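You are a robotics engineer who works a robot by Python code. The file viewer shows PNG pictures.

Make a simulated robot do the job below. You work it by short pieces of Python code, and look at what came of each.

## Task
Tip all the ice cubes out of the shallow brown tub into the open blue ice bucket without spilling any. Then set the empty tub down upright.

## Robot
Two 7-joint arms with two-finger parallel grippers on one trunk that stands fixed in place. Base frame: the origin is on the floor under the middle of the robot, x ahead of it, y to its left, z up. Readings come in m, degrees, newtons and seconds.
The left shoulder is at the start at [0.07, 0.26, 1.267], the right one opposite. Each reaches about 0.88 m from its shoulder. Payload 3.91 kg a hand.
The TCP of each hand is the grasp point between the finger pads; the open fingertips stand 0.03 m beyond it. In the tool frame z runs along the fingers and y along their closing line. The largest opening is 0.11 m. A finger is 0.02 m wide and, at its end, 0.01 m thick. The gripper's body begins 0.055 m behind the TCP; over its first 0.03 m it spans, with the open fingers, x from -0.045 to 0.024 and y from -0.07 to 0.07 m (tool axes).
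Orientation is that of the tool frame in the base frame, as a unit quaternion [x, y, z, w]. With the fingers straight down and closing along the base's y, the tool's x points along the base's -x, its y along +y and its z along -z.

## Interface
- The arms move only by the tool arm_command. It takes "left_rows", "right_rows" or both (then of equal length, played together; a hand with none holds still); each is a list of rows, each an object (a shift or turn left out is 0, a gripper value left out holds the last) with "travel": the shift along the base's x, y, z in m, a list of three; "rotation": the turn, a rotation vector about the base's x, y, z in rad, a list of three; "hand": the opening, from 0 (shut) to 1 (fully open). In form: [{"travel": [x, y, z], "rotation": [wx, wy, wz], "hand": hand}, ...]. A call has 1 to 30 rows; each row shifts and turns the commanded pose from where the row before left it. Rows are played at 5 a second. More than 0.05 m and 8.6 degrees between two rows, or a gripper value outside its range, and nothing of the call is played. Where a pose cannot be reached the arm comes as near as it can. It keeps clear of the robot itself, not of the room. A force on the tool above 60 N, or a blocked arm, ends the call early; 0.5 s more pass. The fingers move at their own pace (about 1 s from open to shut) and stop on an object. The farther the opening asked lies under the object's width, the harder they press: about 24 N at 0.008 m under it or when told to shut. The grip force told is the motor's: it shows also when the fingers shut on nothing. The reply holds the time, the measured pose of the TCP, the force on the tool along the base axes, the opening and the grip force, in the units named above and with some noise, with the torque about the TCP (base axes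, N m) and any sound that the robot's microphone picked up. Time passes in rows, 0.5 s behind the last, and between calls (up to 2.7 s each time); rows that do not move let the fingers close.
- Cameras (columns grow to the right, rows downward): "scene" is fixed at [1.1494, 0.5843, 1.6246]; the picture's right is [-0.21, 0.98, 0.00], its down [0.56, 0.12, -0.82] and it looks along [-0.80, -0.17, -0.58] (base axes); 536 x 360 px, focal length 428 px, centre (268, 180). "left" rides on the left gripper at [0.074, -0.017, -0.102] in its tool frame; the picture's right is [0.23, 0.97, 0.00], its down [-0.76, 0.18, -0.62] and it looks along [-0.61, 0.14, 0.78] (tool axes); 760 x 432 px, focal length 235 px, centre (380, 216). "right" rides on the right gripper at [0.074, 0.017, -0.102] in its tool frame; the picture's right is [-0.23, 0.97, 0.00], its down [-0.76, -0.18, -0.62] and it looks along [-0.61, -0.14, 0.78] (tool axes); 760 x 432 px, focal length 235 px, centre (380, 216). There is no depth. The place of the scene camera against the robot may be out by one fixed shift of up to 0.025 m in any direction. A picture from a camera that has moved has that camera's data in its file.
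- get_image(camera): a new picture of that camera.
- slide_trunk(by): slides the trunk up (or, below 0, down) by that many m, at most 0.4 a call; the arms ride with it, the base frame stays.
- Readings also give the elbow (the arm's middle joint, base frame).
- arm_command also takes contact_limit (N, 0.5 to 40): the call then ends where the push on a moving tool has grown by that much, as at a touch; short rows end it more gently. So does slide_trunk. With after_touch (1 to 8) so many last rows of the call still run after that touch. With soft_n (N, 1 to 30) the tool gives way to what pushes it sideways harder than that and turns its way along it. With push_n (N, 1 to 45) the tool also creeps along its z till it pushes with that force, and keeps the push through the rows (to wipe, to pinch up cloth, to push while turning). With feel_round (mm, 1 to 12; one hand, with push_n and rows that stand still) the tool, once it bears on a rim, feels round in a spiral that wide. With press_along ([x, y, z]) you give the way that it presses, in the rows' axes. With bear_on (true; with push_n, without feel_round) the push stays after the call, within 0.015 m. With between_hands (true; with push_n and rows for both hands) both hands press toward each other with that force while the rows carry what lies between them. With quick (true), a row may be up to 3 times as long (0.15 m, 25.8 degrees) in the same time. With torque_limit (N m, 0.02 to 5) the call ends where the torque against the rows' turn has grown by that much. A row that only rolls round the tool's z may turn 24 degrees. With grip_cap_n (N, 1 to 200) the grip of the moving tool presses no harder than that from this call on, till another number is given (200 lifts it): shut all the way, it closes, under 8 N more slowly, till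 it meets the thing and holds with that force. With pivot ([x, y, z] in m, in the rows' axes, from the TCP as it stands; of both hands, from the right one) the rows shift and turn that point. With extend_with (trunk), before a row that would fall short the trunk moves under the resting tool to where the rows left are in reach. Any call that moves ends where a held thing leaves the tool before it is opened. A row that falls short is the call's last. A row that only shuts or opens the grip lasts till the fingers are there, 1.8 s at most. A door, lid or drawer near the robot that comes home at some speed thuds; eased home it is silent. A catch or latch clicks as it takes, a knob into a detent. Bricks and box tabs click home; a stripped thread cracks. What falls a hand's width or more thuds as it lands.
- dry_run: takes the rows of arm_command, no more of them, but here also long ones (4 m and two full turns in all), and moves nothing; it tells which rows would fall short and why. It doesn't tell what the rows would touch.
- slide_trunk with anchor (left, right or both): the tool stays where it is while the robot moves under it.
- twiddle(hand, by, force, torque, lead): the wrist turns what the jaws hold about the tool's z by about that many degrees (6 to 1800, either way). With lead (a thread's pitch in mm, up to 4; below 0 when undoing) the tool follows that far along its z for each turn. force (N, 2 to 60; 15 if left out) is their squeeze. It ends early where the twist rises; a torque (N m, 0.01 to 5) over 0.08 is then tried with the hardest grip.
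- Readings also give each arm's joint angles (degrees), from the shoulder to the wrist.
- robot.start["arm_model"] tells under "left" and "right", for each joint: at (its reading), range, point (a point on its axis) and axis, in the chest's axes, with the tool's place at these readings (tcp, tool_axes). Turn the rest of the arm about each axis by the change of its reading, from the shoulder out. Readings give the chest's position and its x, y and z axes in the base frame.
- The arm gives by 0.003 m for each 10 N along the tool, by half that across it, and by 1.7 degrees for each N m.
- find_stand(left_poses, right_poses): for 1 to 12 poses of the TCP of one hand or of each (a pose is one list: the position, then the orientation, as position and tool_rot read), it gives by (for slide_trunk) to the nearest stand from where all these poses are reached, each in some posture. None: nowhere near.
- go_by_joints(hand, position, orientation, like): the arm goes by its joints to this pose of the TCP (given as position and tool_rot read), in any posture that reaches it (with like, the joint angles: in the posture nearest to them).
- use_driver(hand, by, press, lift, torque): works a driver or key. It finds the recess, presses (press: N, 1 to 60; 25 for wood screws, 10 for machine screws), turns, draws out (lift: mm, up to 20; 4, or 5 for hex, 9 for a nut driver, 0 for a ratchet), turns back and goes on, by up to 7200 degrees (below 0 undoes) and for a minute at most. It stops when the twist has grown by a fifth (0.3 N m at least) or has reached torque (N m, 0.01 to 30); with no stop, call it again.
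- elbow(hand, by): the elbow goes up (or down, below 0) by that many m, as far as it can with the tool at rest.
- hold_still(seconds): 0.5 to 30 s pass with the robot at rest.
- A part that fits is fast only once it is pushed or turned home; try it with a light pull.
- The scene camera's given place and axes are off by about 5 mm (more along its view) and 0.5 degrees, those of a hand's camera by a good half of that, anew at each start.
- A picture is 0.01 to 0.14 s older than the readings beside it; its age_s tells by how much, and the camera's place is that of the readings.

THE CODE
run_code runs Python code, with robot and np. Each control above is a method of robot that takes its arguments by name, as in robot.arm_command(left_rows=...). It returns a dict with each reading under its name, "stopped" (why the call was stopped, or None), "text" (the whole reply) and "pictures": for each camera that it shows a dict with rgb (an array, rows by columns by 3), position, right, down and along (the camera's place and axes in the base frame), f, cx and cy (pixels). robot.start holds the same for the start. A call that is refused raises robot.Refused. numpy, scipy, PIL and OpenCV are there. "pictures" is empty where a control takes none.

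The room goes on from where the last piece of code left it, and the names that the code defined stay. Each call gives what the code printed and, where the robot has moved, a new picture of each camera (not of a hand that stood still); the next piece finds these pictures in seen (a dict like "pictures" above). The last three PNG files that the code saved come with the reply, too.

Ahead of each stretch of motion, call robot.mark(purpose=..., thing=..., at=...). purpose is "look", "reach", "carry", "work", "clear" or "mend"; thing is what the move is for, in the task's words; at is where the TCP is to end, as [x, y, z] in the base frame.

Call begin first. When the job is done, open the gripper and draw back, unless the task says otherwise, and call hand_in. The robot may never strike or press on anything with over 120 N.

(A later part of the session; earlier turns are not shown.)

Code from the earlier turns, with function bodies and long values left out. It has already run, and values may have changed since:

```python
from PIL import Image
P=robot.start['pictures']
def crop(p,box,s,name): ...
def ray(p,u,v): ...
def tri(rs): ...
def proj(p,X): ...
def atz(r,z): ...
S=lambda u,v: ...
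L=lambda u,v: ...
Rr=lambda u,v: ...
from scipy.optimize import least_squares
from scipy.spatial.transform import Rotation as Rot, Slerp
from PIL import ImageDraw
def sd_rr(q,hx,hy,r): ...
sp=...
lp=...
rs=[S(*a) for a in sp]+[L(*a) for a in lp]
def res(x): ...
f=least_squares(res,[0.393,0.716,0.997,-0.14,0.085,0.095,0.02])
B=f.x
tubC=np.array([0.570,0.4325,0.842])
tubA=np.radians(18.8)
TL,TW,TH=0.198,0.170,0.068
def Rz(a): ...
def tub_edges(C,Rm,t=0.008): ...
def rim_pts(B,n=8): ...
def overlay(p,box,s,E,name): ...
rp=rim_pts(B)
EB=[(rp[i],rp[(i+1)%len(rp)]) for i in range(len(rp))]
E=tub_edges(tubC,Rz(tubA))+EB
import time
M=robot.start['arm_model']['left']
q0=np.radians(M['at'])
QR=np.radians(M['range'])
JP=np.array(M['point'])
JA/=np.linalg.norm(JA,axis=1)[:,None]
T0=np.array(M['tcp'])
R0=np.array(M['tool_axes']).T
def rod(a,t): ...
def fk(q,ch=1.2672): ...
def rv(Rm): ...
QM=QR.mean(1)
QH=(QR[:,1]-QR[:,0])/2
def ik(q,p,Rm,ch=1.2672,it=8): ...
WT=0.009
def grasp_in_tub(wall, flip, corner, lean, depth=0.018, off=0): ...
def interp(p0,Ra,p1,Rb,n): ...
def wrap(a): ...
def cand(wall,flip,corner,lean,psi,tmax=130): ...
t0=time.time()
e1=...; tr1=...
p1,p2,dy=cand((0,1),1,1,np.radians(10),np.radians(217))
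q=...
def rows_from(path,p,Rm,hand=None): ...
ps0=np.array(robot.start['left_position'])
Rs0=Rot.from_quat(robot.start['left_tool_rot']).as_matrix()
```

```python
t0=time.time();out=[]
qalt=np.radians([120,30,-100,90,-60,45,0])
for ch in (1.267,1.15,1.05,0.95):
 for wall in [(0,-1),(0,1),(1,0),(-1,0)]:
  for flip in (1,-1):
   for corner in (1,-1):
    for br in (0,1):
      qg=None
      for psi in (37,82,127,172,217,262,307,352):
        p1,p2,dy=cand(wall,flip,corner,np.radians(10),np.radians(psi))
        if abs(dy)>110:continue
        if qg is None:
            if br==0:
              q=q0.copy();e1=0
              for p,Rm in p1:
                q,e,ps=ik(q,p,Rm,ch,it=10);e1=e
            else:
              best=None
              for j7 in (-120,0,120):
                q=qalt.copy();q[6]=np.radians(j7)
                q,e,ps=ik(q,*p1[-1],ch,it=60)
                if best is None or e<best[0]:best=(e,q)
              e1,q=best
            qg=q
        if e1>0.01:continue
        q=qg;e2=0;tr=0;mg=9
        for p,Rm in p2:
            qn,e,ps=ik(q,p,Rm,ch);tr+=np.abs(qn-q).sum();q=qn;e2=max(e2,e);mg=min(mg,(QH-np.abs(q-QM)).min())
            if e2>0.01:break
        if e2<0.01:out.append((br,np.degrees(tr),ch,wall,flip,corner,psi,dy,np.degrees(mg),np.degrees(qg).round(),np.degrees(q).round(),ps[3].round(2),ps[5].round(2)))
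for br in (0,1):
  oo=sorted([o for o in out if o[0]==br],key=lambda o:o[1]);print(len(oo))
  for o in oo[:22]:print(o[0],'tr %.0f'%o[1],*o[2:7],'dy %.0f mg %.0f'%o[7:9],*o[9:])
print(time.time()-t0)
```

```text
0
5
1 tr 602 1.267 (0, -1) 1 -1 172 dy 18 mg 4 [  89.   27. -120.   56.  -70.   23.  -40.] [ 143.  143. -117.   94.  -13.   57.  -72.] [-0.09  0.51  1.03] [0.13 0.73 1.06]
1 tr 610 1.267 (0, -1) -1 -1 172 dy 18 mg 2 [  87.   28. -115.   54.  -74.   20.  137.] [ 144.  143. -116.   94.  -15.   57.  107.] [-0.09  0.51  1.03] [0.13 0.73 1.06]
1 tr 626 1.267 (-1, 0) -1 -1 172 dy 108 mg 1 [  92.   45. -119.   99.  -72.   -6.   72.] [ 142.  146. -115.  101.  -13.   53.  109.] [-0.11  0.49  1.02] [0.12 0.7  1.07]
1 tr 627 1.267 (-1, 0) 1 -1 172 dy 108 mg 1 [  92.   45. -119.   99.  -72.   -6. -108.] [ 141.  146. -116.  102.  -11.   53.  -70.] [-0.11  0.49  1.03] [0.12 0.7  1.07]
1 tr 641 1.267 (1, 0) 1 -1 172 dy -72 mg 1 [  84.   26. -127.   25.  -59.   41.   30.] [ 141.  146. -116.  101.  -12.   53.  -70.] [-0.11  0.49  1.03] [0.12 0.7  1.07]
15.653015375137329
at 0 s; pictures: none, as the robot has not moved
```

```python
def ik(q,p,Rm,ch=1.2672,it=8):
    q=q.copy()
    for k in range(it):
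        pp,RR,ps,ax=fk(q,ch)
        e=np.r_[p-pp,0.3*rv(Rm@RR.T)]
        J=np.r_[np.cross(ax,pp-ps).T,0.3*ax.T]
        u=(q-QM)/QH;g=-0.15*u**9 if k<it-2 else 0*u
        w=np.ones(7)
        for _ in range(4):
            Jw=J*w;Ji=Jw.T@np.linalg.inv(Jw@Jw.T+1e-4*np.eye(6))
            dq=(Ji@e+(np.eye(7)-Ji@Jw)@g)*w
            bad=((q<=QR[:,0]+1e-6)&(dq<0))|((q>=QR[:,1]-1e-6)&(dq>0))
            if not bad.any():break
            w[bad]=0
        m=np.abs(dq).max()
        if m>0.15:dq*=0.15/m
        q=np.clip(q+dq,QR[:,0],QR[:,1])
    pp,RR,ps,ax=fk(q,ch)
    return q,np.linalg.norm(np.r_[p-pp,0.3*rv(Rm@RR.T)]),ps
t0=time.time();out=[]
for ch in (1.15,1.05,0.95,0.85):
 for lean in (0,25):
  for wall in [(0,-1),(0,1),(1,0),(-1,0)]:
   for flip in (1,-1):
    for corner in (1,-1):
      qg=None
      for psi in (105,127,150,172,195,217,240,262,285,307,330):
        p1,p2,dy=cand(wall,flip,corner,np.radians(lean),np.radians(psi))
        if abs(dy)>100:continue
        if qg is None:
            q=q0.copy();e1=0
            for p,Rm in interp(ps0+[0,0,ch-1.2672],Rs0,*p1[-1],14):
                q,e,ps=ik(q,p,Rm,ch,it=8);e1=e
            qg=q
        if e1>0.01:break
        q=qg;e2=0;tr=0;mg=9
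        for i,(p,Rm) in enumerate(p2):
            qn,e,ps=ik(q,p,Rm,ch);tr+=np.abs(qn-q).sum();q=qn;e2=max(e2,e);mg=min(mg,(QH-np.abs(q-QM)).min())
            if e2>0.005:break
        out.append((i+(e2<=0.005),np.degrees(tr),ch,lean,wall,flip,corner,psi,dy,np.degrees(mg),np.degrees(qg).round(),np.degrees(q).round(),ps[3].round(2),ps[5].round(2)))
oo=sorted(out,key=lambda o:(-o[0],o[1]));print(len(oo),len(p2),sum(o[0]==len(p2) for o in oo))
for o in oo[:45]:print(o[0],'tr %.0f'%o[1],*o[2:8],'dy %.0f mg %.0f'%o[8:10],*o[10:])
print(time.time()-t0)
```

```text
260 23 10
23 tr 575 1.05 0 (-1, 0) -1 -1 127 dy 63 mg 1 [-42. 136.  33. 110. -60.  24.  75.] [ 99.  97. -71.  39. -71. 114.  91.] [0.05 0.64 1.06] [0.18 0.88 1.05]
23 tr 598 1.15 0 (-1, 0) -1 -1 150 dy 86 mg 0 [-54. 137.  29. 110. -50.  13.  76.] [-16.  47.  86.  85. -58.  58. 110.] [0.01 0.56 0.92] [0.13 0.78 1.05]
23 tr 626 1.05 25 (0, -1) 1 1 127 dy 63 mg 0 [-53. 143.  45. 106. -59.  -2.  -8.] [-61.  98.  83.  12. -16. 102.  52.] [0.14 0.63 1.09] [0.22 0.93 1.1 ]
23 tr 633 1.15 25 (0, -1) 1 1 127 dy 63 mg 3 [-63. 145.  39. 105. -48. -12.  -7.] [ 28.  81.  -8.  20.   0. 101.  59.] [0.13 0.63 1.11] [0.22 0.93 1.1 ]
23 tr 693 1.15 25 (0, -1) 1 1 150 dy 86 mg 0 [-63. 145.  39. 105. -48. -12.  -7.] [-22.  65.  84.  60. -66.  44.   7.] [0.02 0.61 1.02] [0.15 0.85 1.1 ]
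23 tr 696 1.15 0 (-1, 0) -1 -1 127 dy 63 mg 2 [-54. 137.  29. 110. -50.  13.  76.] [ 141.  105. -116.   44.  -56.  112.   98.] [0.03 0.63 1.08] [0.18 0.88 1.05]
23 tr 710 1.15 0 (0, 1) 1 1 150 dy -94 mg 4 [-60. 135.  28.  83. -52.  25. 144.] [ 20.  83.  -0.  19. -68. 111. -17.] [0.11 0.64 1.12] [0.2  0.88 1.04]
23 tr 803 1.15 0 (0, 1) -1 1 150 dy -94 mg 3 [-57. 139.  19.  85. -44.  28. -31.] [ 162.  115. -127.   52.   -1.   81. -132.] [0.05 0.61 1.01] [0.2  0.88 1.04]
23 tr 909 1.15 0 (0, 1) -1 1 172 dy -72 mg 3 [-57. 139.  19.  85. -44.  28. -31.] [ 126.  121. -127.   79.   49.   44. -117.] [-0.06  0.6   1.04] [0.15 0.8  1.04]
23 tr 959 1.15 0 (0, 1) 1 1 172 dy -72 mg 5 [-60. 135.  28.  83. -52.  25. 144.] [ 132.  124. -122.   82.   35.   47.   55.] [-0.06  0.59  1.01] [0.15 0.8  1.04]
21 tr 1137 1.15 0 (0, 1) -1 1 240 dy -4 mg 0 [-57. 139.  19.  85. -44.  28. -31.] [  34.  110.  -47.  137.  -64. -115.  -52.] [0.03 0.62 1.25] [0.24 0.53 1.1 ]
21 tr 1150 1.15 0 (0, 1) 1 1 240 dy -4 mg 0 [-60. 135.  28.  83. -52.  25. 144.] [  33.  110.  -47.  137.  -64. -115.  128.] [0.03 0.62 1.25] [0.24 0.53 1.1 ]
19 tr 634 1.05 25 (0, -1) 1 1 105 dy 41 mg 0 [-53. 143.  45. 106. -59.  -2.  -8.] [-46. 110.  51.  16.   2. 115.  59.] [0.19 0.61 1.14] [0.32 0.88 1.22]
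19 tr 641 0.95 25 (0, 1) -1 -1 330 dy -4 mg 0 [-27. 131.  24. 102. -58.  12. -30.] [ -66.  147. -107.    2.  -49.  102. -114.] [0.34 0.49 1.08] [0.56 0.61 1.23]
19 tr 645 0.95 25 (0, 1) 1 -1 330 dy -4 mg 0 [-29. 128.  30. 101. -63.  10. 148.] [ -66.  147. -107.    2.  -49.  102.   66.] [0.34 0.49 1.08] [0.56 0.61 1.23]
19 tr 652 1.15 25 (0, -1) 1 1 105 dy 41 mg 0 [-63. 145.  39. 105. -48. -12.  -7.] [-64. 106.  60.  18.  -0. 115.  47.] [0.19 0.62 1.19] [0.33 0.89 1.22]
19 tr 745 1.15 0 (-1, 0) -1 -1 105 dy 41 mg 0 [-54. 137.  29. 110. -50.  13.  76.] [ 130.   97. -112.   52.   -4.  115.  147.] [0.07 0.64 1.13] [0.26 0.88 1.18]
19 tr 774 1.15 0 (0, 1) -1 1 262 dy 18 mg 0 [-57. 139.  19.  85. -44.  28. -31.] [-25. 147. -25. 120. -84. -52.  14.] [0.23 0.48 1.42] [0.31 0.56 1.2 ]
19 tr 927 1.15 0 (-1, 0) -1 1 262 dy -72 mg 0 [-54. 137.  29. 110. -50.  13.  76.] [-20. 147. -29. 124. -84. -55.  14.] [0.2  0.48 1.43] [0.28 0.56 1.21]
18 tr 565 1.05 0 (-1, 0) -1 -1 105 dy 41 mg 0 [-42. 136.  33. 110. -60.  24.  75.] [ 25.  97.  -4.  51.  -4. 115. 154.] [0.08 0.64 1.11] [0.27 0.86 1.21]
18 tr 631 1.15 25 (0, 1) -1 -1 307 dy -27 mg 0 [-50. 128.  19. 105. -37.  -9. -27.] [ -39.  147.   -6.   77.  -84.   -7. -103.] [0.29 0.47 1.38] [0.47 0.6  1.25]
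18 tr 652 1.15 25 (0, 1) 1 -1 307 dy -27 mg 0 [-53. 124.  26. 105. -43. -10. 150.] [-39. 147.  -6.  77. -84.  -7.  77.] [0.29 0.47 1.38] [0.47 0.6  1.25]
18 tr 726 1.15 0 (0, 1) 1 1 262 dy 18 mg 0 [-60. 135.  28.  83. -52.  25. 144.] [-13. 138. -17. 116. -84. -49. 172.] [0.16 0.52 1.41] [0.32 0.57 1.22]
17 tr 451 1.05 25 (0, -1) -1 1 105 dy 41 mg 0 [-56. 140.  52. 105. -64.  -4. 170.] [-28. 127.  -1.  28. -51. 115. 172.] [0.2  0.56 1.24] [0.35 0.81 1.29]
17 tr 469 1.05 0 (-1, 0) -1 -1 150 dy 86 mg 0 [-42. 136.  33. 110. -60.  24.  75.] [ 61.  91.   4.  78. -84.  33. 115.] [0.08 0.64 1.08] [0.24 0.72 1.25]
17 tr 474 1.15 25 (0, 1) -1 -1 330 dy -4 mg 0 [-50. 128.  19. 105. -37.  -9. -27.] [ -46.  147.  -18.   56.  -84.   19. -106.] [0.31 0.47 1.35] [0.46 0.67 1.28]
17 tr 487 1.15 25 (0, 1) 1 -1 330 dy -4 mg 0 [-53. 124.  26. 105. -43. -10. 150.] [-46. 147. -18.  56. -84.  19.  74.] [0.31 0.47 1.35] [0.46 0.67 1.28]
17 tr 502 1.15 0 (0, 1) 1 1 285 dy 41 mg 0 [-60. 135.  28.  83. -52.  25. 144.] [-25. 147. -16.  99. -84. -16. 172.] [0.23 0.47 1.42] [0.39 0.59 1.26]
17 tr 510 1.15 0 (0, 1) -1 1 285 dy 41 mg 0 [-57. 139.  19.  85. -44.  28. -31.] [-26. 147. -17. 102. -84. -18.  -1.] [0.23 0.47 1.42] [0.38 0.58 1.24]
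17 tr 575 1.05 25 (0, 1) -1 -1 330 dy -4 mg 0 [-37. 127.  22. 106. -49.   0. -28.] [ -66.  147.  -75.   14.  -84.   86. -138.] [0.35 0.49 1.17] [0.48 0.66 1.3 ]
17 tr 580 1.05 25 (0, 1) 1 -1 330 dy -4 mg 0 [-40. 124.  30. 106. -55.  -1. 150.] [-66. 147. -75.  14. -84.  86.  42.] [0.35 0.49 1.17] [0.48 0.66 1.3 ]
17 tr 657 1.15 0 (-1, 0) -1 1 285 dy -49 mg 0 [-54. 137.  29. 110. -50.  13.  76.] [-21. 147. -20. 108. -84. -20.  -1.] [0.21 0.47 1.43] [0.35 0.58 1.25]
17 tr 756 1.05 25 (0, 1) -1 -1 307 dy -27 mg 0 [-37. 127.  22. 106. -49.   0. -28.] [ -29.  147.   -5.   59.  -84.    1. -126.] [0.25 0.47 1.31] [0.45 0.63 1.29]
17 tr 766 1.05 25 (0, 1) 1 -1 307 dy -27 mg 0 [-40. 124.  30. 106. -55.  -1. 150.] [-29. 147.  -5.  59. -84.   1.  54.] [0.25 0.47 1.31] [0.45 0.63 1.29]
17 tr 833 1.15 0 (0, 1) 1 -1 285 dy -49 mg 0 [-60. 135.  28.  83. -52.  25. 144.] [-41. 147.  -7.  77. -84. -15.  76.] [0.3  0.47 1.37] [0.47 0.6  1.24]
17 tr 833 1.15 0 (0, 1) -1 -1 285 dy -49 mg 0 [-57. 139.  19.  85. -44.  28. -31.] [ -41.  147.   -7.   77.  -84.  -15. -105.] [0.3  0.47 1.37] [0.47 0.6  1.24]
16 tr 374 1.15 0 (0, 1) 1 1 307 dy 63 mg 0 [-60. 135.  28.  83. -52.  25. 144.] [-31. 147. -21.  84. -84.   6. 172.] [0.26 0.48 1.4 ] [0.4  0.64 1.27]
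16 tr 377 1.15 0 (0, 1) -1 1 307 dy 63 mg 0 [-57. 139.  19.  85. -44.  28. -31.] [-31. 147. -21.  85. -84.   5.  -7.] [0.26 0.48 1.4 ] [0.4  0.63 1.26]
16 tr 550 1.15 0 (0, 1) -1 -1 307 dy -27 mg 0 [-57. 139.  19.  85. -44.  28. -31.] [ -52.  147.  -18.   48.  -84.   15. -117.] [0.33 0.47 1.32] [0.48 0.68 1.27]
16 tr 552 1.15 0 (0, 1) 1 -1 307 dy -27 mg 0 [-60. 135.  28.  83. -52.  25. 144.] [-52. 147. -18.  48. -84.  15.  63.] [0.33 0.47 1.32] [0.48 0.68 1.27]
16 tr 740 1.05 0 (-1, 0) -1 1 285 dy -49 mg 0 [-42. 136.  33. 110. -60.  24.  75.] [ -8. 147. -16.  89. -84. -10. -31.] [0.14 0.47 1.36] [0.34 0.61 1.28]
15 tr 415 1.15 0 (0, 1) -1 -1 330 dy -4 mg 0 [-57. 139.  19.  85. -44.  28. -31.] [ -66.  147.  -56.   35.  -79.   70. -118.] [0.35 0.49 1.26] [0.45 0.72 1.3 ]
15 tr 418 1.15 0 (0, 1) 1 -1 330 dy -4 mg 0 [-60. 135.  28.  83. -52.  25. 144.] [-66. 147. -56.  35. -79.  70.  62.] [0.35 0.49 1.26] [0.45 0.72 1.3 ]
15 tr 470 1.15 0 (-1, 0) -1 1 307 dy -27 mg 0 [-54. 137.  29. 110. -50.  13.  76.] [-21. 147. -24.  90. -84.  10. -10.] [0.21 0.48 1.43] [0.36 0.63 1.3 ]
15 tr 637 1.15 0 (-1, 0) -1 -1 330 dy -94 mg 0 [-54. 137.  29. 110. -50.  13.  76.] [-66. 147. -77.  36. -19.  85. -69.] [0.35 0.49 1.27] [0.48 0.77 1.31]
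10.59766674041748
at 0 s; pictures: none, as the robot has not moved
```

```python
def sm(s):s=np.clip(s,0,1);return s*s*(3-2*s)
def cand2(wall,flip,corner,lean,psi,tc=55,tmax=150):
    g,Rg,lip,d=grasp_in_tub(wall,flip,corner,lean,depth=0.015)
    Rt=Rz(tubA);pg=tubC+Rt@g;RG=Rt@Rg
    dy=wrap(psi-(tubA+np.arctan2(d[1],d[0])))
    ax=np.cross([0,0,1],d);heel=lip*[1,1,0]
    h0=tubC+Rt@heel;dd=np.array([np.cos(psi),np.sin(psi),0])
    h1=np.array([B[0],B[1],B[2]+0.02])-0.05*dd
    path=[]
    for s in np.linspace(0,1,13)[1:]:
        Rt2=Rz(tubA+dy*sm(s))@rod(ax,np.radians(tc)*sm((s-0.05)/0.7))
        h=h0+(h1-h0)*np.array([sm((s-0.3)/0.7)]*2+[sm(s/0.6)])
        path.append((h+Rt2@(g-heel),Rt2@Rg))
    for t in np.arange(60,tmax+1,10):
        Rt2=Rz(tubA+dy)@rod(ax,np.radians(t))
        lp=np.array([B[0],B[1],B[2]+0.0+0.07*max(np.cos(np.radians(t)),0)])
        path.append((lp+Rt2@(g-lip),Rt2@Rg))
    return (pg,RG),path,np.degrees(dy)
t0=time.time();out=[]
for ch in (1.2,1.1,1.0,0.95,0.9,0.85):
 for lean in (0,15,30):
  for wall in [(0,-1),(0,1),(1,0),(-1,0)]:
   for flip in (1,-1):
    for corner in (1,-1):
      qg=None
      for psi in (127,150,172,195,217,240,262,285,307,330):
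        G,p2,dy=cand2(wall,flip,corner,np.radians(lean),np.radians(psi))
        if abs(dy)>130:continue
        if qg is None:
            q=q0.copy();e1=0
            for p,Rm in interp(ps0+[0,0,max(ch-1.2672,-0.2)],Rs0,*G,12):
                q,e,ps=ik(q,p,Rm,ch,it=6);e1=e
            qg=q
        if e1>0.005:break
        q=qg;e2=0;tr=0;mg=9
        for i,(p,Rm) in enumerate(p2):
            qn,e,ps=ik(q,p,Rm,ch,it=6);tr+=np.abs(qn-q).sum();q=qn;e2=max(e2,e)
            if e2>0.005:break
            if i<20:mg=min(mg,(QH-np.abs(q-QM)).min())
        out.append((i+(e2<=0.005),np.degrees(tr),ch,lean,wall,flip,corner,psi,dy,np.degrees(mg),np.degrees(qg).round(),np.degrees(q).round(),ps[3].round(2),ps[5].round(2)))
oo=sorted(out,key=lambda o:(-min(o[0],21),o[1]));print(len(oo),len(p2),sum(o[0]==len(p2) for o in oo))
for o in oo[:50]:print(o[0],'tr %.0f'%o[1],*o[2:8],'dy %.0f mg %.0f'%o[8:10],*o[10:])
print(time.time()-t0)
```

```text
668 22 24
22 tr 536 1.1 0 (0, -1) -1 -1 172 dy 18 mg 0 [-65. 147.  51.  81. -68.  24. 155.] [  7.  28.  92. 100. -55.  43. 103.] [0.11 0.47 0.78] [0.14 0.7  0.94]
22 tr 555 1.1 0 (0, -1) -1 -1 150 dy -4 mg 0 [-65. 147.  51.  81. -68.  24. 155.] [ -3.  45.  84.  72. -57.  67. 107.] [0.06 0.55 0.85] [0.15 0.8  0.94]
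22 tr 578 1.1 0 (0, -1) 1 -1 172 dy 18 mg 0 [-65. 147.  51.  82. -68.  24. -25.] [  7.  28.  92. 100. -55.  43. -77.] [0.1  0.47 0.78] [0.14 0.7  0.94]
22 tr 583 1.1 0 (0, -1) 1 -1 150 dy -4 mg 0 [-65. 147.  51.  82. -68.  24. -25.] [ -4.  45.  84.  72. -57.  67. -72.] [0.06 0.55 0.85] [0.15 0.8  0.94]
22 tr 584 1.2 0 (-1, 0) -1 -1 150 dy 86 mg 2 [-60. 138.  26. 108. -44.   9.  77.] [-14.  39.  77.  68. -57.  82.  97.] [0.01 0.52 0.93] [0.13 0.78 0.94]
22 tr 605 1.1 0 (0, -1) -1 -1 195 dy 41 mg 0 [-65. 147.  51.  81. -68.  24. 155.] [ 13.  14.  90. 121. -47.  25.  90.] [0.15 0.38 0.75] [0.16 0.61 0.94]
22 tr 618 1.2 0 (-1, 0) -1 -1 172 dy 108 mg 7 [-60. 138.  26. 108. -44.   9.  77.] [ -3.  19.  88.  97. -52.  56.  95.] [0.05 0.41 0.85] [0.13 0.68 0.94]
22 tr 650 1.1 0 (-1, 0) -1 -1 172 dy 108 mg 4 [-47. 136.  30. 111. -55.  19.  76.] [  7.  25.  95. 108. -54.  41. 108.] [0.11 0.45 0.77] [0.13 0.68 0.94]
22 tr 665 1.1 0 (0, -1) 1 -1 195 dy 41 mg 0 [-65. 147.  51.  82. -68.  24. -25.] [ 14.  14.  91. 121. -49.  25. -90.] [0.16 0.38 0.75] [0.17 0.61 0.94]
22 tr 712 1.2 15 (-1, 0) -1 -1 172 dy 108 mg 0 [-65. 146.  33. 106. -59.   7.  82.] [-16.  29.  84.  91. -57.  64.  86.] [-0.01  0.47  0.89] [0.11 0.71 0.97]
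21 tr 734 1.1 30 (0, -1) 1 1 127 dy 63 mg 0 [-58. 143.  42. 109. -54. -14.  -5.] [ 31.  77.   2.  10.   1. 102.  68.] [0.14 0.63 1.04] [0.2  0.93 0.99]
22 tr 740 1.1 0 (0, -1) -1 -1 217 dy 63 mg 0 [-65. 147.  51.  81. -68.  24. 155.] [  5.   6.  65. 131. -16.  14.  65.] [0.11 0.33 0.73] [0.22 0.53 0.94]
22 tr 771 1.1 0 (0, 1) 1 1 150 dy -94 mg 2 [-54. 136.  28.  84. -58.  29. 142.] [ 10.  75.  30.  16. -59. 111.  -5.] [0.11 0.63 1.02] [0.2  0.88 0.94]
22 tr 812 1.1 0 (-1, 0) -1 -1 127 dy 63 mg 0 [-47. 136.  30. 111. -55.  19.  76.] [ 167.  112. -120.   37.  -55.  109.  111.] [0.06 0.62 0.98] [0.18 0.88 0.94]
22 tr 826 1.1 0 (0, -1) 1 -1 217 dy 63 mg 0 [-65. 147.  51.  82. -68.  24. -25.] [  19.    2.   80.  130.  -37.   14. -115.] [0.19 0.3  0.74] [0.22 0.53 0.94]
22 tr 850 1.1 0 (0, 1) 1 1 172 dy -72 mg 0 [-54. 136.  28.  84. -58.  29. 142.] [  4.  43.  89.  72. -62.  51.  -2.] [0.09 0.54 0.85] [0.15 0.8  0.94]
21 tr 857 1.2 0 (-1, 0) -1 -1 127 dy 63 mg 1 [-60. 138.  26. 108. -44.   9.  77.] [ 170.  120. -129.   34.  -35.  115.  124.] [0.06 0.6  1.03] [0.17 0.87 0.95]
22 tr 859 1.2 0 (0, 1) 1 1 172 dy -72 mg 2 [-65. 136.  26.  82. -46.  23. 146.] [ -7.  43.  79.  58. -60.  72. -15.] [0.05 0.54 0.94] [0.15 0.8  0.94]
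22 tr 899 1.2 0 (0, 1) 1 1 195 dy -49 mg 2 [-65. 136.  26.  82. -46.  23. 146.] [  5.  21.  94.  90. -57.  45. -17.] [0.1  0.43 0.86] [0.14 0.7  0.94]
22 tr 905 1.2 0 (0, 1) 1 1 150 dy -94 mg 2 [-65. 136.  26.  82. -46.  23. 146.] [ 11.  63.  37.  15. -16. 111.  33.] [0.12 0.61 1.05] [0.2  0.88 0.94]
22 tr 977 1.1 0 (0, 1) -1 1 195 dy -49 mg 1 [-50. 140.  17.  86. -47.  33. -32.] [ 134.  135. -134.  101.   58.   30. -146.] [-0.09  0.54  0.91] [0.14 0.7  0.94]
22 tr 1015 1.1 0 (0, 1) 1 1 217 dy -27 mg 3 [-54. 136.  28.  84. -58.  29. 142.] [ 133.  135. -146.  120.   68.   15.   -2.] [-0.1   0.54  0.91] [0.17 0.6  0.94]
21 tr 1041 1.1 0 (0, 1) -1 1 150 dy -94 mg 0 [-50. 140.  17.  86. -47.  33. -32.] [ 170.  124. -116.   55.  -11.   80. -135.] [0.05 0.59 0.91] [0.18 0.87 0.95]
22 tr 1042 1.1 15 (1, 0) 1 -1 217 dy -27 mg 0 [-66. 147.  26.  56. -38.  53.  58.] [  13.    6.   82.  139.  -47.    4. -105.] [0.16 0.33 0.74] [0.19 0.51 0.97]
22 tr 1063 1.2 0 (0, 1) -1 1 195 dy -49 mg 3 [-62. 141.  15.  84. -35.  26. -28.] [ 146.  141. -145.   89.   62.   44. -142.] [-0.07  0.51  0.95] [0.14 0.7  0.94]
21 tr 1142 1.2 0 (0, 1) 1 1 217 dy -27 mg 0 [-65. 136.  26.  82. -46.  23. 146.] [ 145.  147. -147.  108.   57.   31.    2.] [-0.09  0.48  0.93] [0.16 0.62 0.95]
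22 tr 1152 1.2 30 (0, 1) 1 -1 217 dy -117 mg 0 [-60. 124.  23. 106. -32. -20. 149.] [  -5.    7.   83.  126.  -49.   17. -110.] [0.04 0.34 0.83] [0.15 0.56 0.99]
22 tr 1168 1.1 30 (1, 0) 1 -1 217 dy -27 mg 0 [-66. 141.  19.  58.  -6.  59.  76.] [ 129.  141. -131.  141.   26.   -3. -102.] [-0.13  0.52  0.91] [0.16 0.53 1.  ]
19 tr 867 1.1 30 (1, 0) 1 -1 240 dy -4 mg 0 [-66. 141.  19.  58.  -6.  59.  76.] [ 24.  98. -10. 144. -77. -90.  19.] [0.08 0.63 1.16] [0.27 0.47 1.1 ]
19 tr 911 1.1 0 (0, 1) 1 1 240 dy -4 mg 0 [-54. 136.  28.  84. -58.  29. 142.] [  44.  109.  -47.  139.  -70. -115.  124.] [0.01 0.63 1.19] [0.24 0.52 1.07]
19 tr 916 1.1 0 (0, 1) -1 1 240 dy -4 mg 0 [-50. 140.  17.  86. -47.  33. -32.] [  44.  109.  -47.  139.  -70. -115.  -56.] [0.01 0.63 1.19] [0.24 0.52 1.07]
19 tr 942 1.1 0 (0, 1) -1 1 217 dy -27 mg 2 [-50. 140.  17.  86. -47.  33. -32.] [  82.  118. -120.  125.   84.  -14. -172.] [-0.09  0.61  1.11] [0.16 0.61 1.03]
18 tr 673 1.1 0 (0, -1) 1 -1 127 dy -27 mg 0 [-65. 147.  51.  82. -68.  24. -25.] [ 84.  94. -72.  38. -59. 115. -91.] [0.07 0.64 1.11] [0.21 0.88 1.07]
18 tr 679 1.1 0 (0, -1) -1 -1 127 dy -27 mg 0 [-65. 147.  51.  81. -68.  24. 155.] [ 83.  94. -72.  38. -59. 115.  89.] [0.07 0.64 1.11] [0.21 0.88 1.07]
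18 tr 721 1.1 30 (1, 0) 1 -1 262 dy 18 mg 0 [-66. 141.  19.  58.  -6.  59.  76.] [-22. 147.  -4. 124. -84. -58.  83.] [0.22 0.47 1.38] [0.36 0.49 1.17]
18 tr 937 1.2 0 (0, 1) -1 1 217 dy -27 mg 4 [-62. 141.  15.  84. -35.  26. -28.] [  90.  114. -136.  121.   84.  -16. -172.] [-0.06  0.61  1.18] [0.17 0.61 1.07]
18 tr 1155 1.2 30 (0, 1) 1 -1 240 dy -94 mg 0 [-60. 124.  23. 106. -32. -20. 149.] [  79.  103. -109.  138.   72.  -60. -103.] [0.01 0.64 1.2 ] [0.25 0.52 1.16]
17 tr 611 1.1 30 (1, 0) 1 -1 285 dy 41 mg 0 [-66. 141.  19.  58.  -6.  59.  76.] [-31. 147.   2.  97. -84. -34.  73.] [0.26 0.46 1.36] [0.45 0.52 1.2 ]
17 tr 615 1.1 15 (1, 0) 1 -1 262 dy 18 mg 0 [-66. 147.  26.  56. -38.  53.  58.] [-25. 147.  -4. 113. -84. -52.  84.] [0.23 0.47 1.37] [0.39 0.51 1.18]
17 tr 643 1.2 15 (-1, 0) -1 -1 127 dy 63 mg 0 [-65. 146.  33. 106. -59.   7.  82.] [ 65.  99. -74.  51. -34. 115.  94.] [0.05 0.64 1.22] [0.22 0.88 1.16]
17 tr 647 1.2 30 (0, 1) 1 -1 285 dy -49 mg 0 [-60. 124.  23. 106. -32. -20. 149.] [-42. 147.  -3. 106. -84. -36.  95.] [0.3  0.47 1.42] [0.43 0.52 1.2 ]
17 tr 662 1.2 30 (0, 1) -1 -1 285 dy -49 mg 0 [-57. 128.  17. 106. -27. -19. -28.] [-42. 147.  -3. 106. -84. -36. -85.] [0.3  0.47 1.42] [0.43 0.52 1.2 ]
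17 tr 756 1.1 15 (1, 0) 1 -1 240 dy -4 mg 0 [-66. 147.  26.  56. -38.  53.  58.] [-15. 141.  -7. 132. -84. -72.  87.] [0.17 0.5  1.37] [0.31 0.49 1.16]
17 tr 817 1.2 30 (0, 1) 1 -1 262 dy -72 mg 0 [-60. 124.  23. 106. -32. -20. 149.] [-36. 147. -11. 126. -84. -59. 105.] [0.28 0.47 1.44] [0.34 0.51 1.19]
17 tr 832 1.2 30 (0, 1) -1 -1 262 dy -72 mg 0 [-57. 128.  17. 106. -27. -19. -28.] [-36. 147. -11. 126. -84. -59. -74.] [0.28 0.47 1.44] [0.34 0.51 1.19]
16 tr 518 1.1 0 (0, 1) -1 1 262 dy 18 mg 0 [-50. 140.  17.  86. -47.  33. -32.] [-18. 147. -23. 120. -84. -52.   6.] [0.19 0.48 1.39] [0.31 0.56 1.18]
16 tr 544 1.1 30 (1, 0) 1 -1 307 dy 63 mg 0 [-66. 141.  19.  58.  -6.  59.  76.] [-41. 147.   0.  68. -84. -15.  65.] [0.3  0.47 1.32] [0.5  0.59 1.23]
16 tr 597 1.1 0 (0, -1) 1 -1 240 dy 86 mg 0 [-65. 147.  51.  82. -68.  24. -25.] [-25. 147. -17. 124. -84. -64. 105.] [0.23 0.47 1.37] [0.33 0.53 1.14]
16 tr 727 1.1 0 (0, 1) 1 1 127 dy -117 mg 1 [-54. 136.  28.  84. -58.  29. 142.] [-66. 101.  77.  22. -16. 109.  40.] [0.17 0.63 1.14] [0.3  0.9  1.15]
16 tr 768 1.1 0 (0, 1) -1 1 127 dy -117 mg 1 [-50. 140.  17.  86. -47.  33. -32.] [ -66.  105.   73.   14.  -22.  115. -146.] [0.19 0.62 1.14] [0.3  0.9  1.15]
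17.268231630325317
at 0 s; pictures: none, as the robot has not moved
```

```python
def cand3(wall,flip,corner,lean,psi,tc=40,tmax=150,lift=0.18):
    g,Rg,lip,d=grasp_in_tub(wall,flip,corner,lean,depth=0.015)
    Rt=Rz(tubA);pg=tubC+Rt@g;RG=Rt@Rg
    dy=wrap(psi-(tubA+np.arctan2(d[1],d[0])))
    ax=np.cross([0,0,1],d);heel=lip*[1,1,0]
    h0=tubC+Rt@heel+[0,0,lift];dd=np.array([np.cos(psi),np.sin(psi),0])
    h1=np.array([B[0],B[1],B[2]+0.015])-0.045*dd
    path=[]
    for s in np.linspace(0,1,9)[1:]:
        Rt2=Rz(tubA+dy*sm(s))@rod(ax,np.radians(tc)*sm(s))
        h=h0+(h1-h0)*s
        path.append((h+Rt2@(g-heel),Rt2@Rg))
    for t in np.arange(50,tmax+1,10):
        Rt2=Rz(tubA+dy)@rod(ax,np.radians(t))
        lp=np.array([B[0],B[1],B[2]+0.01+0.07*max(np.cos(np.radians(t)),0)+0.0015*max(t-120,0)])
        path.append((lp+Rt2@(g-lip),Rt2@Rg))
    return (pg,RG),path,np.degrees(dy)
t0=time.time();out=[]
for ch in (1.15,1.1,1.05,1.0,0.95,0.9):
 for lean in (0,15,30):
  for wall in [(0,-1),(0,1),(1,0),(-1,0)]:
   for flip in (1,-1):
    for corner in (1,-1):
      qg=None
      for psi in (150,160,172,185,200,217):
        G,p2,dy=cand3(wall,flip,corner,np.radians(lean),np.radians(psi))
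        if abs(dy)>150:continue
        if qg is None:
            q=q0.copy();e1=0
            for p,Rm in interp(ps0+[0,0,ch-1.2672],Rs0,*G,12):
                q,e,ps=ik(q,p,Rm,ch,it=6);e1=e
            qg=q
        if e1>0.005:break
        q=qg;e2=0;tr=0;mg=9
        for i,(p,Rm) in enumerate(p2):
            qn,e,ps=ik(q,p,Rm,ch+0.18,it=6);tr+=np.abs(qn-q).sum();q=qn;e2=max(e2,e)
            if e2>0.005:break
            mg=min(mg,(QH-np.abs(q-QM)).min())
        if e2<=0.005:out.append((i+1,np.degrees(tr),ch,lean,wall,flip,corner,psi,dy,np.degrees(mg),np.degrees(qg).round(),np.degrees(q).round(),ps[3].round(2),ps[5].round(2)))
oo=sorted(out,key=lambda o:o[1]-15*o[9]);print(len(oo))
for o in oo[:40]:
    ch,lean,wall,flip,corner,psi=o[2:8]
    G,p2,dy=cand3(wall,flip,corner,np.radians(lean),np.radians(psi))
    dz=np.array([0,0,1.2672-ch]);path=interp(ps0,Rs0,G[0]+dz,G[1],6)+[(p+dz-[0,0,0.18],Rm) for p,Rm in p2]
    print('tr %.0f'%o[1],*o[2:8],'dy %.0f mg %.0f'%o[8:10],*o[10:])
    if time.time()-t0<80:print('      ',robot.dry_run(left_rows=rows_from(path,ps0,Rs0))['text'][:200])
print(time.time()-t0)
```

```text
192
tr 528 1.15 0 (-1, 0) -1 -1 160 dy 96 mg 13 [-53. 137.  29. 110. -50.  13.  77.] [-17.  32.  72.  69. -55.  84.  83.] [-0.01  0.48  1.03] [0.12 0.73 1.  ]
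       every row is in reach
tr 515 1.1 0 (-1, 0) -1 -1 160 dy 96 mg 11 [-47. 136.  30. 111. -55.  19.  76.] [-11.  29.  81.  78. -56.  73.  92.] [0.01 0.47 0.97] [0.12 0.73 1.  ]
       every row is in reach
tr 554 1.1 0 (-1, 0) -1 -1 172 dy 108 mg 14 [-47. 136.  30. 111. -55.  19.  76.] [ -6.  19.  85.  93. -50.  61.  92.] [0.03 0.41 0.93] [0.13 0.68 1.  ]
       every row is in reach
tr 562 1.15 0 (-1, 0) -1 -1 172 dy 108 mg 13 [-53. 137.  29. 110. -50.  13.  77.] [-12.  19.  77.  86. -46.  70.  86.] [0.   0.41 0.99] [0.13 0.68 1.  ]
       every row is in reach
tr 546 1.15 0 (-1, 0) -1 -1 150 dy 86 mg 11 [-53. 137.  29. 110. -50.  13.  77.] [-21.  44.  59.  54. -52. 102.  85.] [-0.01  0.54  1.09] [0.13 0.78 1.  ]
       every row is in reach
tr 555 1.05 0 (-1, 0) -1 -1 172 dy 108 mg 12 [-41. 137.  31. 110. -59.  25.  75.] [ -1.  20.  90. 100. -51.  52.  99.] [0.06 0.42 0.89] [0.13 0.68 1.  ]
       every row is in reach
tr 610 1.1 0 (-1, 0) -1 -1 185 dy 121 mg 13 [-47. 136.  30. 111. -55.  19.  76.] [ -7.   9.  79. 106. -35.  52.  89.] [0.03 0.35 0.91] [0.14 0.62 1.  ]
       every row is in reach
tr 611 1.05 0 (-1, 0) -1 -1 185 dy 121 mg 13 [-41. 137.  31. 110. -59.  25.  75.] [  0.  11.  86. 112. -42.  43.  93.] [0.07 0.36 0.86] [0.14 0.62 1.  ]
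       every row is in reach
tr 509 1.1 0 (-1, 0) -1 -1 150 dy 86 mg 6 [-47. 136.  30. 111. -55.  19.  76.] [-17.  41.  72.  63. -58.  89.  90.] [0.   0.53 1.02] [0.13 0.78 1.  ]
       every row is in reach
tr 613 1.15 0 (-1, 0) -1 -1 185 dy 121 mg 13 [-53. 137.  29. 110. -50.  13.  77.] [-13.   9.  70.  99. -25.  62.  87.] [-0.    0.35  0.97] [0.14 0.62 1.  ]
       every row is in reach
tr 468 1.1 0 (0, -1) -1 -1 160 dy 6 mg 3 [-65. 147.  51.  81. -68.  24. 155.] [-11.  35.  76.  69. -56.  77.  87.] [0.02 0.5  0.99] [0.14 0.76 0.99]
       every row is in reach
tr 517 1.05 0 (-1, 0) -1 -1 160 dy 96 mg 6 [-41. 137.  31. 110. -59.  25.  75.] [ -6.  29.  87.  86. -56.  64. 101.] [0.04 0.47 0.92] [0.12 0.73 1.  ]
       every row is in reach
tr 523 1.1 30 (0, -1) 1 1 150 dy 86 mg 7 [-58. 143.  42. 109. -54. -14.  -5.] [-19.  58.  68.  41. -61.  70.  -4.] [0.02 0.59 1.11] [0.13 0.85 1.05]
       every row is in reach
tr 467 1.05 0 (0, -1) -1 -1 160 dy 6 mg 3 [-62. 147.  56.  79. -77.  26. 151.] [ -6.  34.  83.  77. -56.  67.  96.] [0.04 0.5  0.94] [0.14 0.76 0.99]
       every row is in reach
tr 479 1.1 0 (0, -1) -1 -1 172 dy 18 mg 3 [-65. 147.  51.  81. -68.  24. 155.] [ -7.  23.  82.  86. -50.  64.  88.] [0.03 0.44 0.95] [0.14 0.7  0.99]
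       every row is in reach
tr 510 1.05 15 (0, -1) 1 1 160 dy 96 mg 5 [-53. 145.  43.  97. -59.  12. -13.] [-10.  48.  81.  57. -61.  61.  -2.] [0.04 0.56 1.  ] [0.14 0.82 1.02]
       every row is in reach
tr 481 1.05 0 (0, -1) -1 -1 172 dy 18 mg 3 [-62. 147.  56.  79. -77.  26. 151.] [ -2.  24.  87.  92. -52.  55.  95.] [0.06 0.44 0.9 ] [0.14 0.7  0.99]
       every row is in reach
tr 541 1.1 30 (0, -1) 1 1 160 dy 96 mg 7 [-58. 143.  42. 109. -54. -14.  -5.] [-13.  42.  85.  64. -62.  45.   0.] [0.02 0.54 1.03] [0.11 0.8  1.05]
       every row is in reach
tr 485 1.05 0 (0, -1) -1 -1 150 dy -4 mg 3 [-62. 147.  56.  79. -77.  26. 151.] [-12.  45.  75.  62. -59.  82.  94.] [0.03 0.55 0.99] [0.15 0.8  0.99]
       every row is in reach
tr 514 1.1 15 (0, -1) 1 1 160 dy 96 mg 5 [-58. 146.  41.  98. -54.   7. -12.] [-14.  50.  72.  48. -59.  73.  -8.] [0.03 0.57 1.06] [0.14 0.82 1.02]
       every row is in reach
tr 520 1.05 15 (0, -1) 1 1 150 dy 86 mg 5 [-53. 145.  43.  97. -59.  12. -13.] [-13.  63.  59.  34. -55.  88.   0.] [0.05 0.61 1.08] [0.16 0.87 1.02]
       every row is in reach
tr 617 1.0 0 (-1, 0) -1 -1 185 dy 121 mg 11 [-35. 138.  32. 108. -63.  31.  73.] [  6.  15.  91. 118. -46.  35.  99.] [0.11 0.38 0.82] [0.14 0.62 1.  ]
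       every row is in reach
tr 500 1.1 0 (0, -1) -1 -1 150 dy -4 mg 3 [-65. 147.  51.  81. -68.  24. 155.] [-16.  47.  64.  53. -55.  95.  87.] [0.02 0.56 1.05] [0.15 0.8  0.99]
       every row is in reach
tr 499 1.05 0 (0, -1) 1 -1 160 dy 6 mg 2 [-62. 147.  56.  79. -77.  26. -29.] [ -6.  34.  83.  77. -57.  67. -84.] [0.04 0.5  0.94] [0.14 0.76 0.99]
       every row is in reach
tr 564 1.0 0 (-1, 0) -1 -1 172 dy 108 mg 7 [-35. 138.  32. 108. -63.  31.  73.] [  4.  23.  93. 106. -52.  45. 106.] [0.09 0.44 0.84] [0.13 0.68 1.  ]
       every row is in reach
tr 506 1.1 0 (0, -1) 1 -1 160 dy 6 mg 3 [-65. 147.  51.  82. -68.  24. -25.] [-11.  35.  76.  69. -57.  77. -93.] [0.02 0.5  0.99] [0.14 0.76 0.99]
       every row is in reach
tr 513 1.1 0 (0, -1) -1 -1 185 dy 31 mg 3 [-65. 147.  51.  81. -68.  24. 155.] [ -6.  14.  78.  99. -35.  54.  88.] [0.04 0.38 0.92] [0.15 0.65 0.99]
       every row is in reach
tr 512 1.05 30 (0, -1) 1 1 150 dy 86 mg 3 [-52. 142.  44. 109. -58.  -9.  -6.] [-17.  56.  79.  50. -64.  58.   2.] [0.02 0.59 1.05] [0.13 0.85 1.05]
       every row is in reach
tr 512 1.05 0 (0, -1) 1 -1 150 dy -4 mg 2 [-62. 147.  56.  79. -77.  26. -29.] [-11.  45.  75.  62. -59.  82. -86.] [0.03 0.55 0.99] [0.15 0.8  0.99]
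       every row is in reach
tr 547 1.1 15 (0, -1) 1 1 150 dy 86 mg 5 [-58. 146.  41.  98. -54.   7. -12.] [ -9.  63.  46.  27. -42.  97.   7.] [0.07 0.61 1.12] [0.16 0.87 1.02]
       every row is in reach
tr 516 1.05 0 (0, -1) -1 -1 185 dy 31 mg 3 [-62. 147.  56.  79. -77.  26. 151.] [  0.  15.  85. 106. -43.  45.  91.] [0.07 0.39 0.87] [0.15 0.65 0.99]
       every row is in reach
tr 524 1.1 0 (0, -1) 1 -1 172 dy 18 mg 3 [-65. 147.  51.  82. -68.  24. -25.] [ -6.  24.  83.  85. -52.  63. -93.] [0.04 0.44 0.95] [0.14 0.7  0.99]
       every row is in reach
tr 683 1.1 0 (-1, 0) -1 -1 200 dy 136 mg 13 [-47. 136.  30. 111. -55.  19.  76.] [-14.   5.  60. 116.  -8.  44.  81.] [-0.    0.32  0.91] [0.18 0.56 1.  ]
       every row is in reach
tr 520 1.05 0 (0, -1) 1 -1 172 dy 18 mg 2 [-62. 147.  56.  79. -77.  26. -29.] [ -1.  24.  88.  92. -53.  54. -86.] [0.06 0.44 0.9 ] [0.14 0.7  0.99]
       every row is in reach
tr 505 1.05 0 (-1, 0) -1 -1 150 dy 86 mg 1 [-41. 137.  31. 110. -59.  25.  75.] [-11.  39.  82.  71. -58.  76. 100.] [0.02 0.52 0.96] [0.13 0.78 1.  ]
       every row is in reach
tr 527 1.0 0 (-1, 0) -1 -1 160 dy 96 mg 2 [-35. 138.  32. 108. -63.  31.  73.] [ -1.  31.  91.  92. -55.  56. 109.] [0.06 0.48 0.87] [0.12 0.73 1.  ]
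       every row is in reach
tr 533 1.1 0 (0, -1) 1 -1 150 dy -4 mg 3 [-65. 147.  51.  82. -68.  24. -25.] [-16.  47.  64.  53. -55.  95. -93.] [0.02 0.56 1.05] [0.15 0.8  0.99]
       every row is in reach
tr 562 1.15 30 (0, -1) 1 1 160 dy 96 mg 5 [-63. 144.  39. 108. -49. -19.  -5.] [-15.  43.  78.  55. -61.  55.  -7.] [0.01 0.54 1.08] [0.11 0.8  1.05]
       every row is in reach
tr 688 1.05 0 (-1, 0) -1 -1 200 dy 136 mg 13 [-41. 137.  31. 110. -59.  25.  75.] [ -5.   4.  70. 122. -20.  34.  82.] [0.05 0.32 0.86] [0.18 0.56 1.  ]
       every row is in reach
tr 520 1.0 15 (0, -1) 1 1 150 dy 86 mg 1 [-48. 146.  44.  95. -63.  18. -15.] [-12.  63.  71.  40. -62.  76.   0.] [0.05 0.61 1.04] [0.16 0.87 1.02]
       every row is in reach
32.51883840560913
at 0 s; pictures: scene
```

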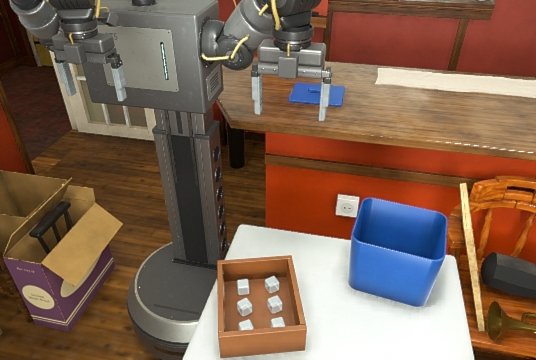

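```python
sc=P['scene']
print('bell',tri([ray(sc,495,320),ray(P['left'],610,20)]),'stick end',tri([ray(sc,481,330),ray(P['left'],588,13)]))
for z in (0.8,0.9,1.0,1.1):
    print(z,[atz(ray(sc,*a),z)[:2].round(2) for a in [(232,128),(535,153),(289,102),(343,106),(345,86),(294,82)]])
print(atz(ray(sc,266,226),0),atz(ray(sc,237,167),0),atz(ray(sc,75,131),0),atz(ray(sc,155,140),0))
crop(sc,(200,0,536,360),4,'a.png')
crop(P['left'],(480,0,760,140),5,'b.png')
for ch in (1.1,1.07,1.04):
  for flip in (1,-1):
    G,p2,dy=cand3((0,-1),flip,-1,0,np.radians(160))
    dz=np.array([0,0,1.2672-ch]);path=interp(ps0,Rs0,G[0]+dz,G[1],12)+[(G[0]+dz-[0,0,0.02*k],G[1]) for k in (1,2,3,4)]
    print(ch,flip,robot.dry_run(left_rows=rows_from(path,ps0,Rs0))['text'][:200])
```

```text
bell (array([0.1835, 1.0964, 0.5004]), [0.001, 0.001]) stick end (array([0.1683, 1.077 , 0.4205]), [0.0021, 0.0021])
0.8 [array([-0.31,  0.12]), array([-0.36,  1.25]), array([-0.6,  0.3]), array([-0.61,  0.54]), array([-0.83,  0.53]), array([-0.83,  0.28])]
0.9 [array([-0.13,  0.17]), array([-0.18,  1.17]), array([-0.39,  0.33]), array([-0.4 ,  0.54]), array([-0.59,  0.54]), array([-0.59,  0.32])]
1.0 [array([0.04, 0.23]), array([0.  , 1.09]), array([-0.17,  0.37]), array([-0.18,  0.55]), array([-0.35,  0.54]), array([-0.35,  0.36])]
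1.1 [array([0.22, 0.29]), array([0.19, 1.01]), array([0.04, 0.4 ]), array([0.03, 0.56]), array([-0.11,  0.55]), array([-0.11,  0.39])]
[-0.6443  0.1806  0.    ] [-1.1948 -0.1456  0.    ] [-1.4149 -1.5222  0.    ] [-1.418  -0.8511  0.    ]
1.1 1 left hand would fall short: row 14, 15, 16 (row 14: joint 1, 2 at its end (1 is at the shoulder); short by 0.02 m and 0.0 degrees; another posture of the arm reaches the last pose; with extend_with th
1.1 -1 left hand would fall short: row 14, 15, 16 (row 14: joint 1, 2 at its end (1 is at the shoulder); short by 0.02 m and 0.0 degrees; another posture of the arm reaches the last pose; with extend_with th
1.07 1 left hand would fall short: row 15, 16 (row 15: joint 1, 2 at its end (1 is at the shoulder); short by 0.011 m and 0.0 degrees; another posture of the arm reaches the last pose; with extend_with the r
1.07 -1 left hand would fall short: row 15, 16 (row 15: joint 1, 2 at its end (1 is at the shoulder); short by 0.011 m and 0.0 degrees; another posture of the arm reaches the last pose; with extend_with the r
1.04 1 every row is in reach
1.04 -1 every row is in reach
at 0 s; pictures: scene, a.png, b.png
```

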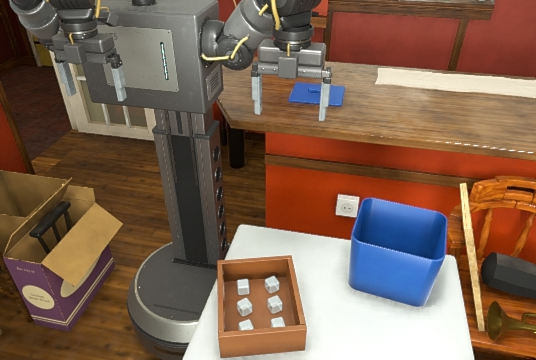

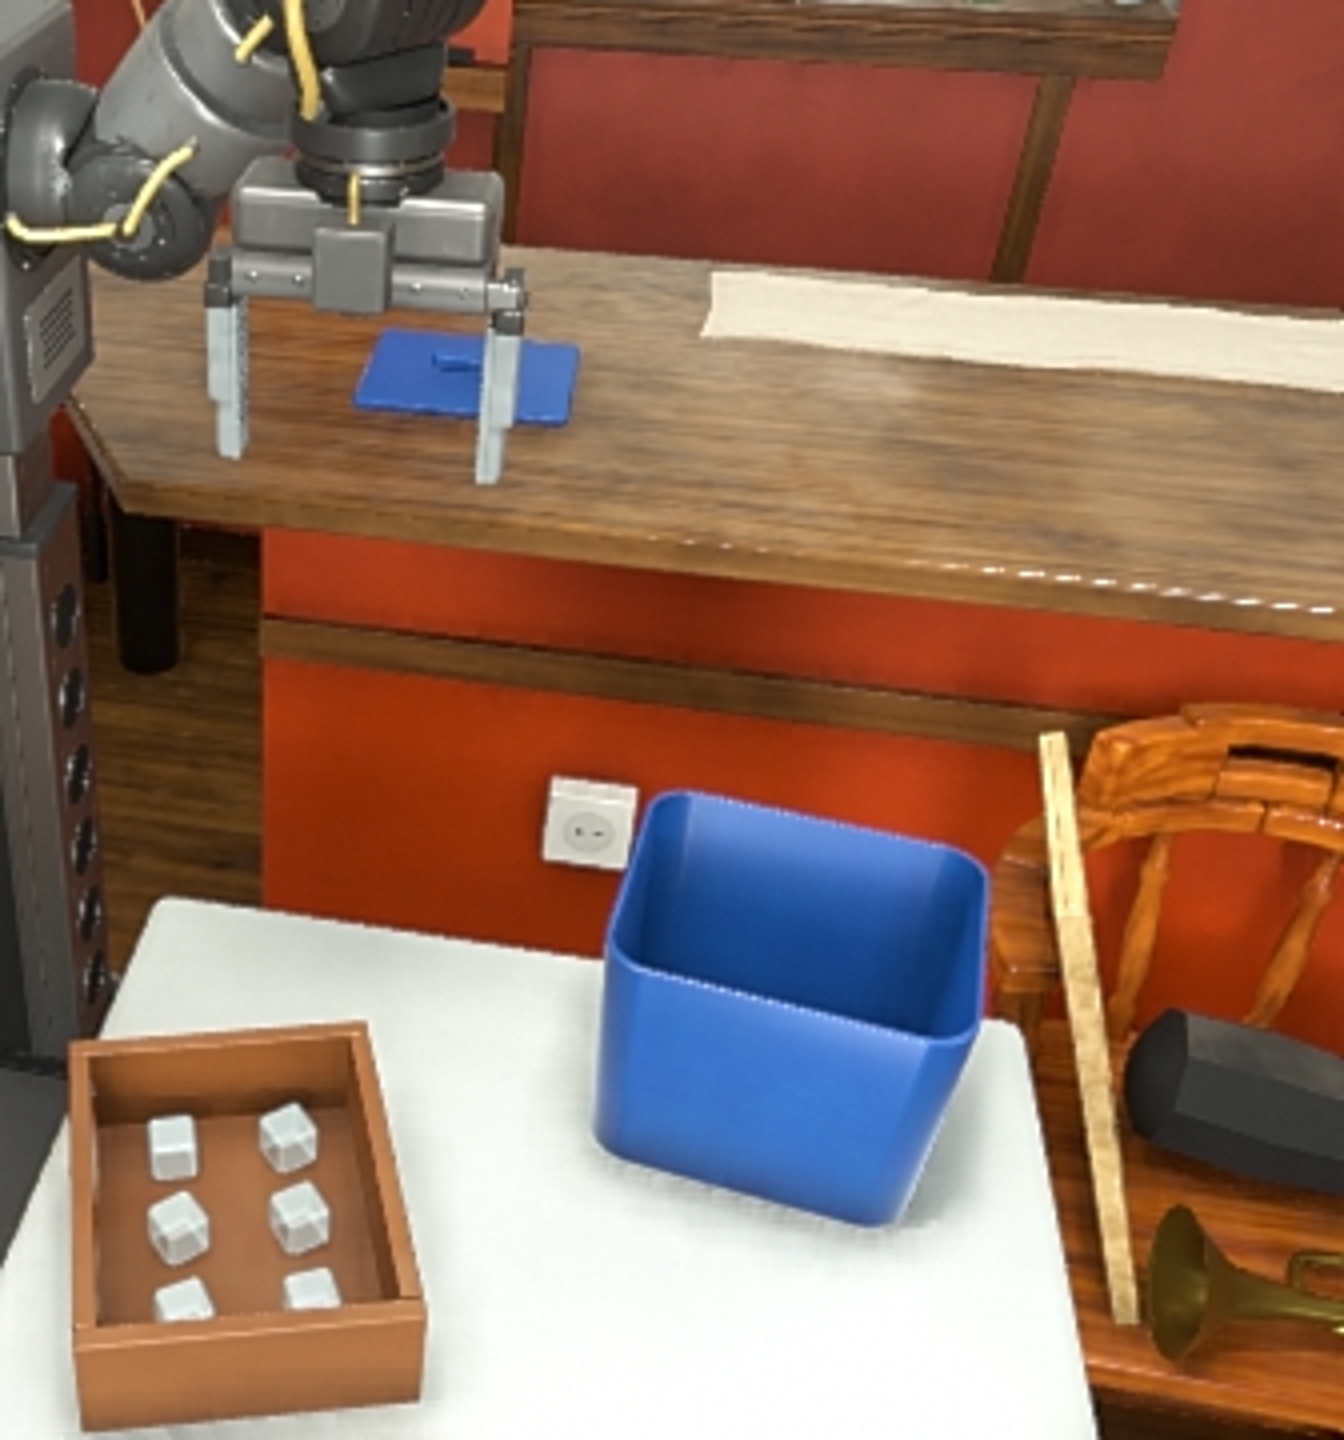

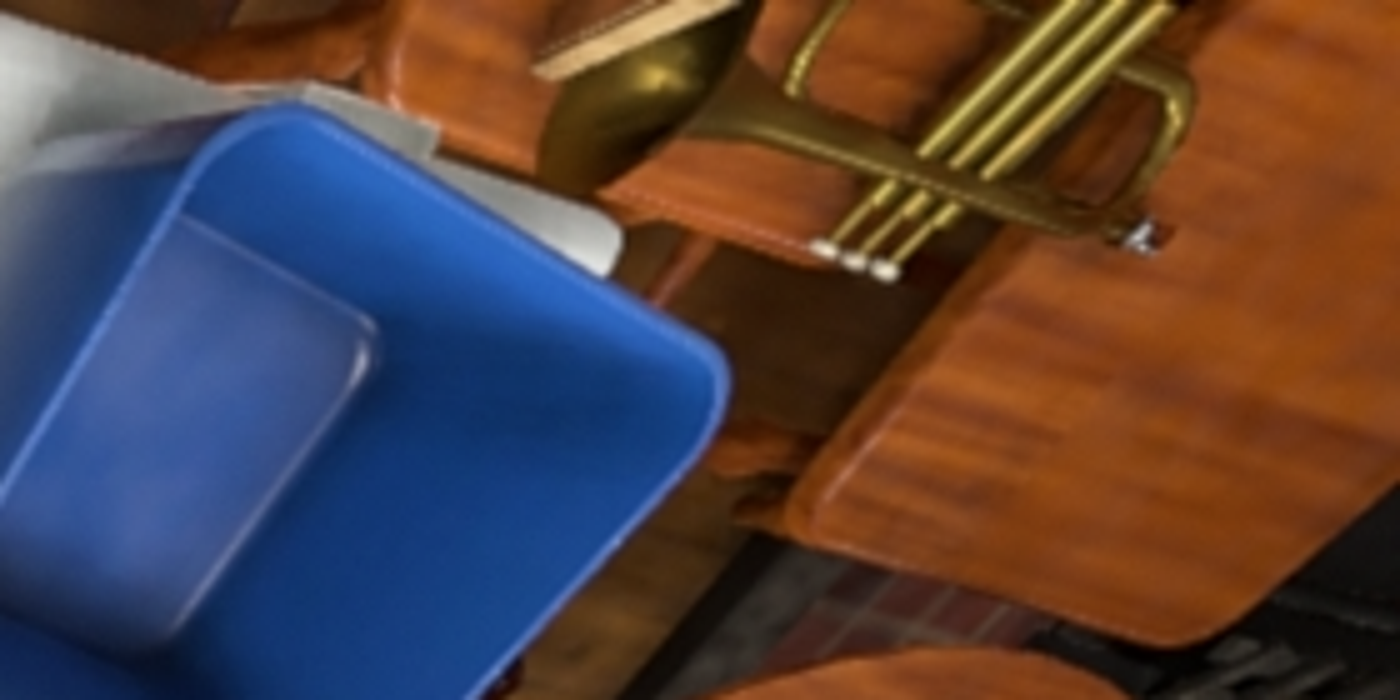

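```python
G,p2,dy=cand3((0,-1),1,-1,0,np.radians(160))
hov=G[0].copy();hov[2]=1.21
app=interp(ps0,Rs0,hov,G[1],20);hands=np.linspace(1,0.032/0.11,21)[1:]
print(G, np.degrees(rv(G[1]@Rs0.T)))
rows=rows_from(app,ps0,Rs0,hands)
print(robot.dry_run(left_rows=rows)['text'])
robot.mark(purpose='reach',thing='shallow brown tub',at=G[0].tolist())
r=robot.arm_command(left_rows=rows[:15]);print(r['text'])
```

```text
(array([0.5959, 0.3563, 0.895 ]), array([[ 0.9466,  0.3223,  0.    ],
       [ 0.3223, -0.9466,  0.    ],
       [ 0.    ,  0.    , -1.    ]])) [  -0.    -0.  -161.2]
left hand would fall short: row 17, 18, 19, 20 (row 17: joint 2, 5 at its end (1 is at the shoulder); short by 0.012 m and 8.0 degrees; another posture of the arm reaches the last pose; with extend_with the robot looks for a place from which the rows are in reach)
t: 3.6
left_position: [0.5549, 0.383, 1.2323]
left_tool_rot: [0.87, 0.494, -0.001, -0.001]
left_wrist_force: [0.3, -0.4, 0.2]
left_ft_torque: [-0.01, 0.0, -0.01]
left_grip_width: 0.0516
left_grasp_force: 0.1
left_joint angles: [-44.7, 146.9, 47.3, 81.7, -82.7, 38.1, 5.9]
left_elbow: [0.3156, 0.4461, 1.4855]
right_position: [0.3847, 0.0321, 1.2668]
right_tool_rot: [0.0, 1.0, -0.001, 0.0]
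right_wrist_force: [-0.4, 0.0, 1.1]
right_ft_torque: [0.0, -0.02, -0.04]
right_grip_width: 0.11
right_grasp_force: 0.1
right_joint angles: [138.6, -2.0, -97.8, 100.8, -68.6, 45.6, -161.7]
right_elbow: [0.3233, -0.2156, 1.5461]
left joints allow a turn about the tool's z of: [170.0, -160.0]
trunk travel left (down, up): [-0.777, 0.163]
chest position: [-0.0006, 0.0, 1.2673]
chest axes: [[1.0, 0.0, 0.0001], [0.0, 1.0, -0.0002], [-0.0001, 0.0002, 1.0]]
at 4 s; pictures: scene, left
```

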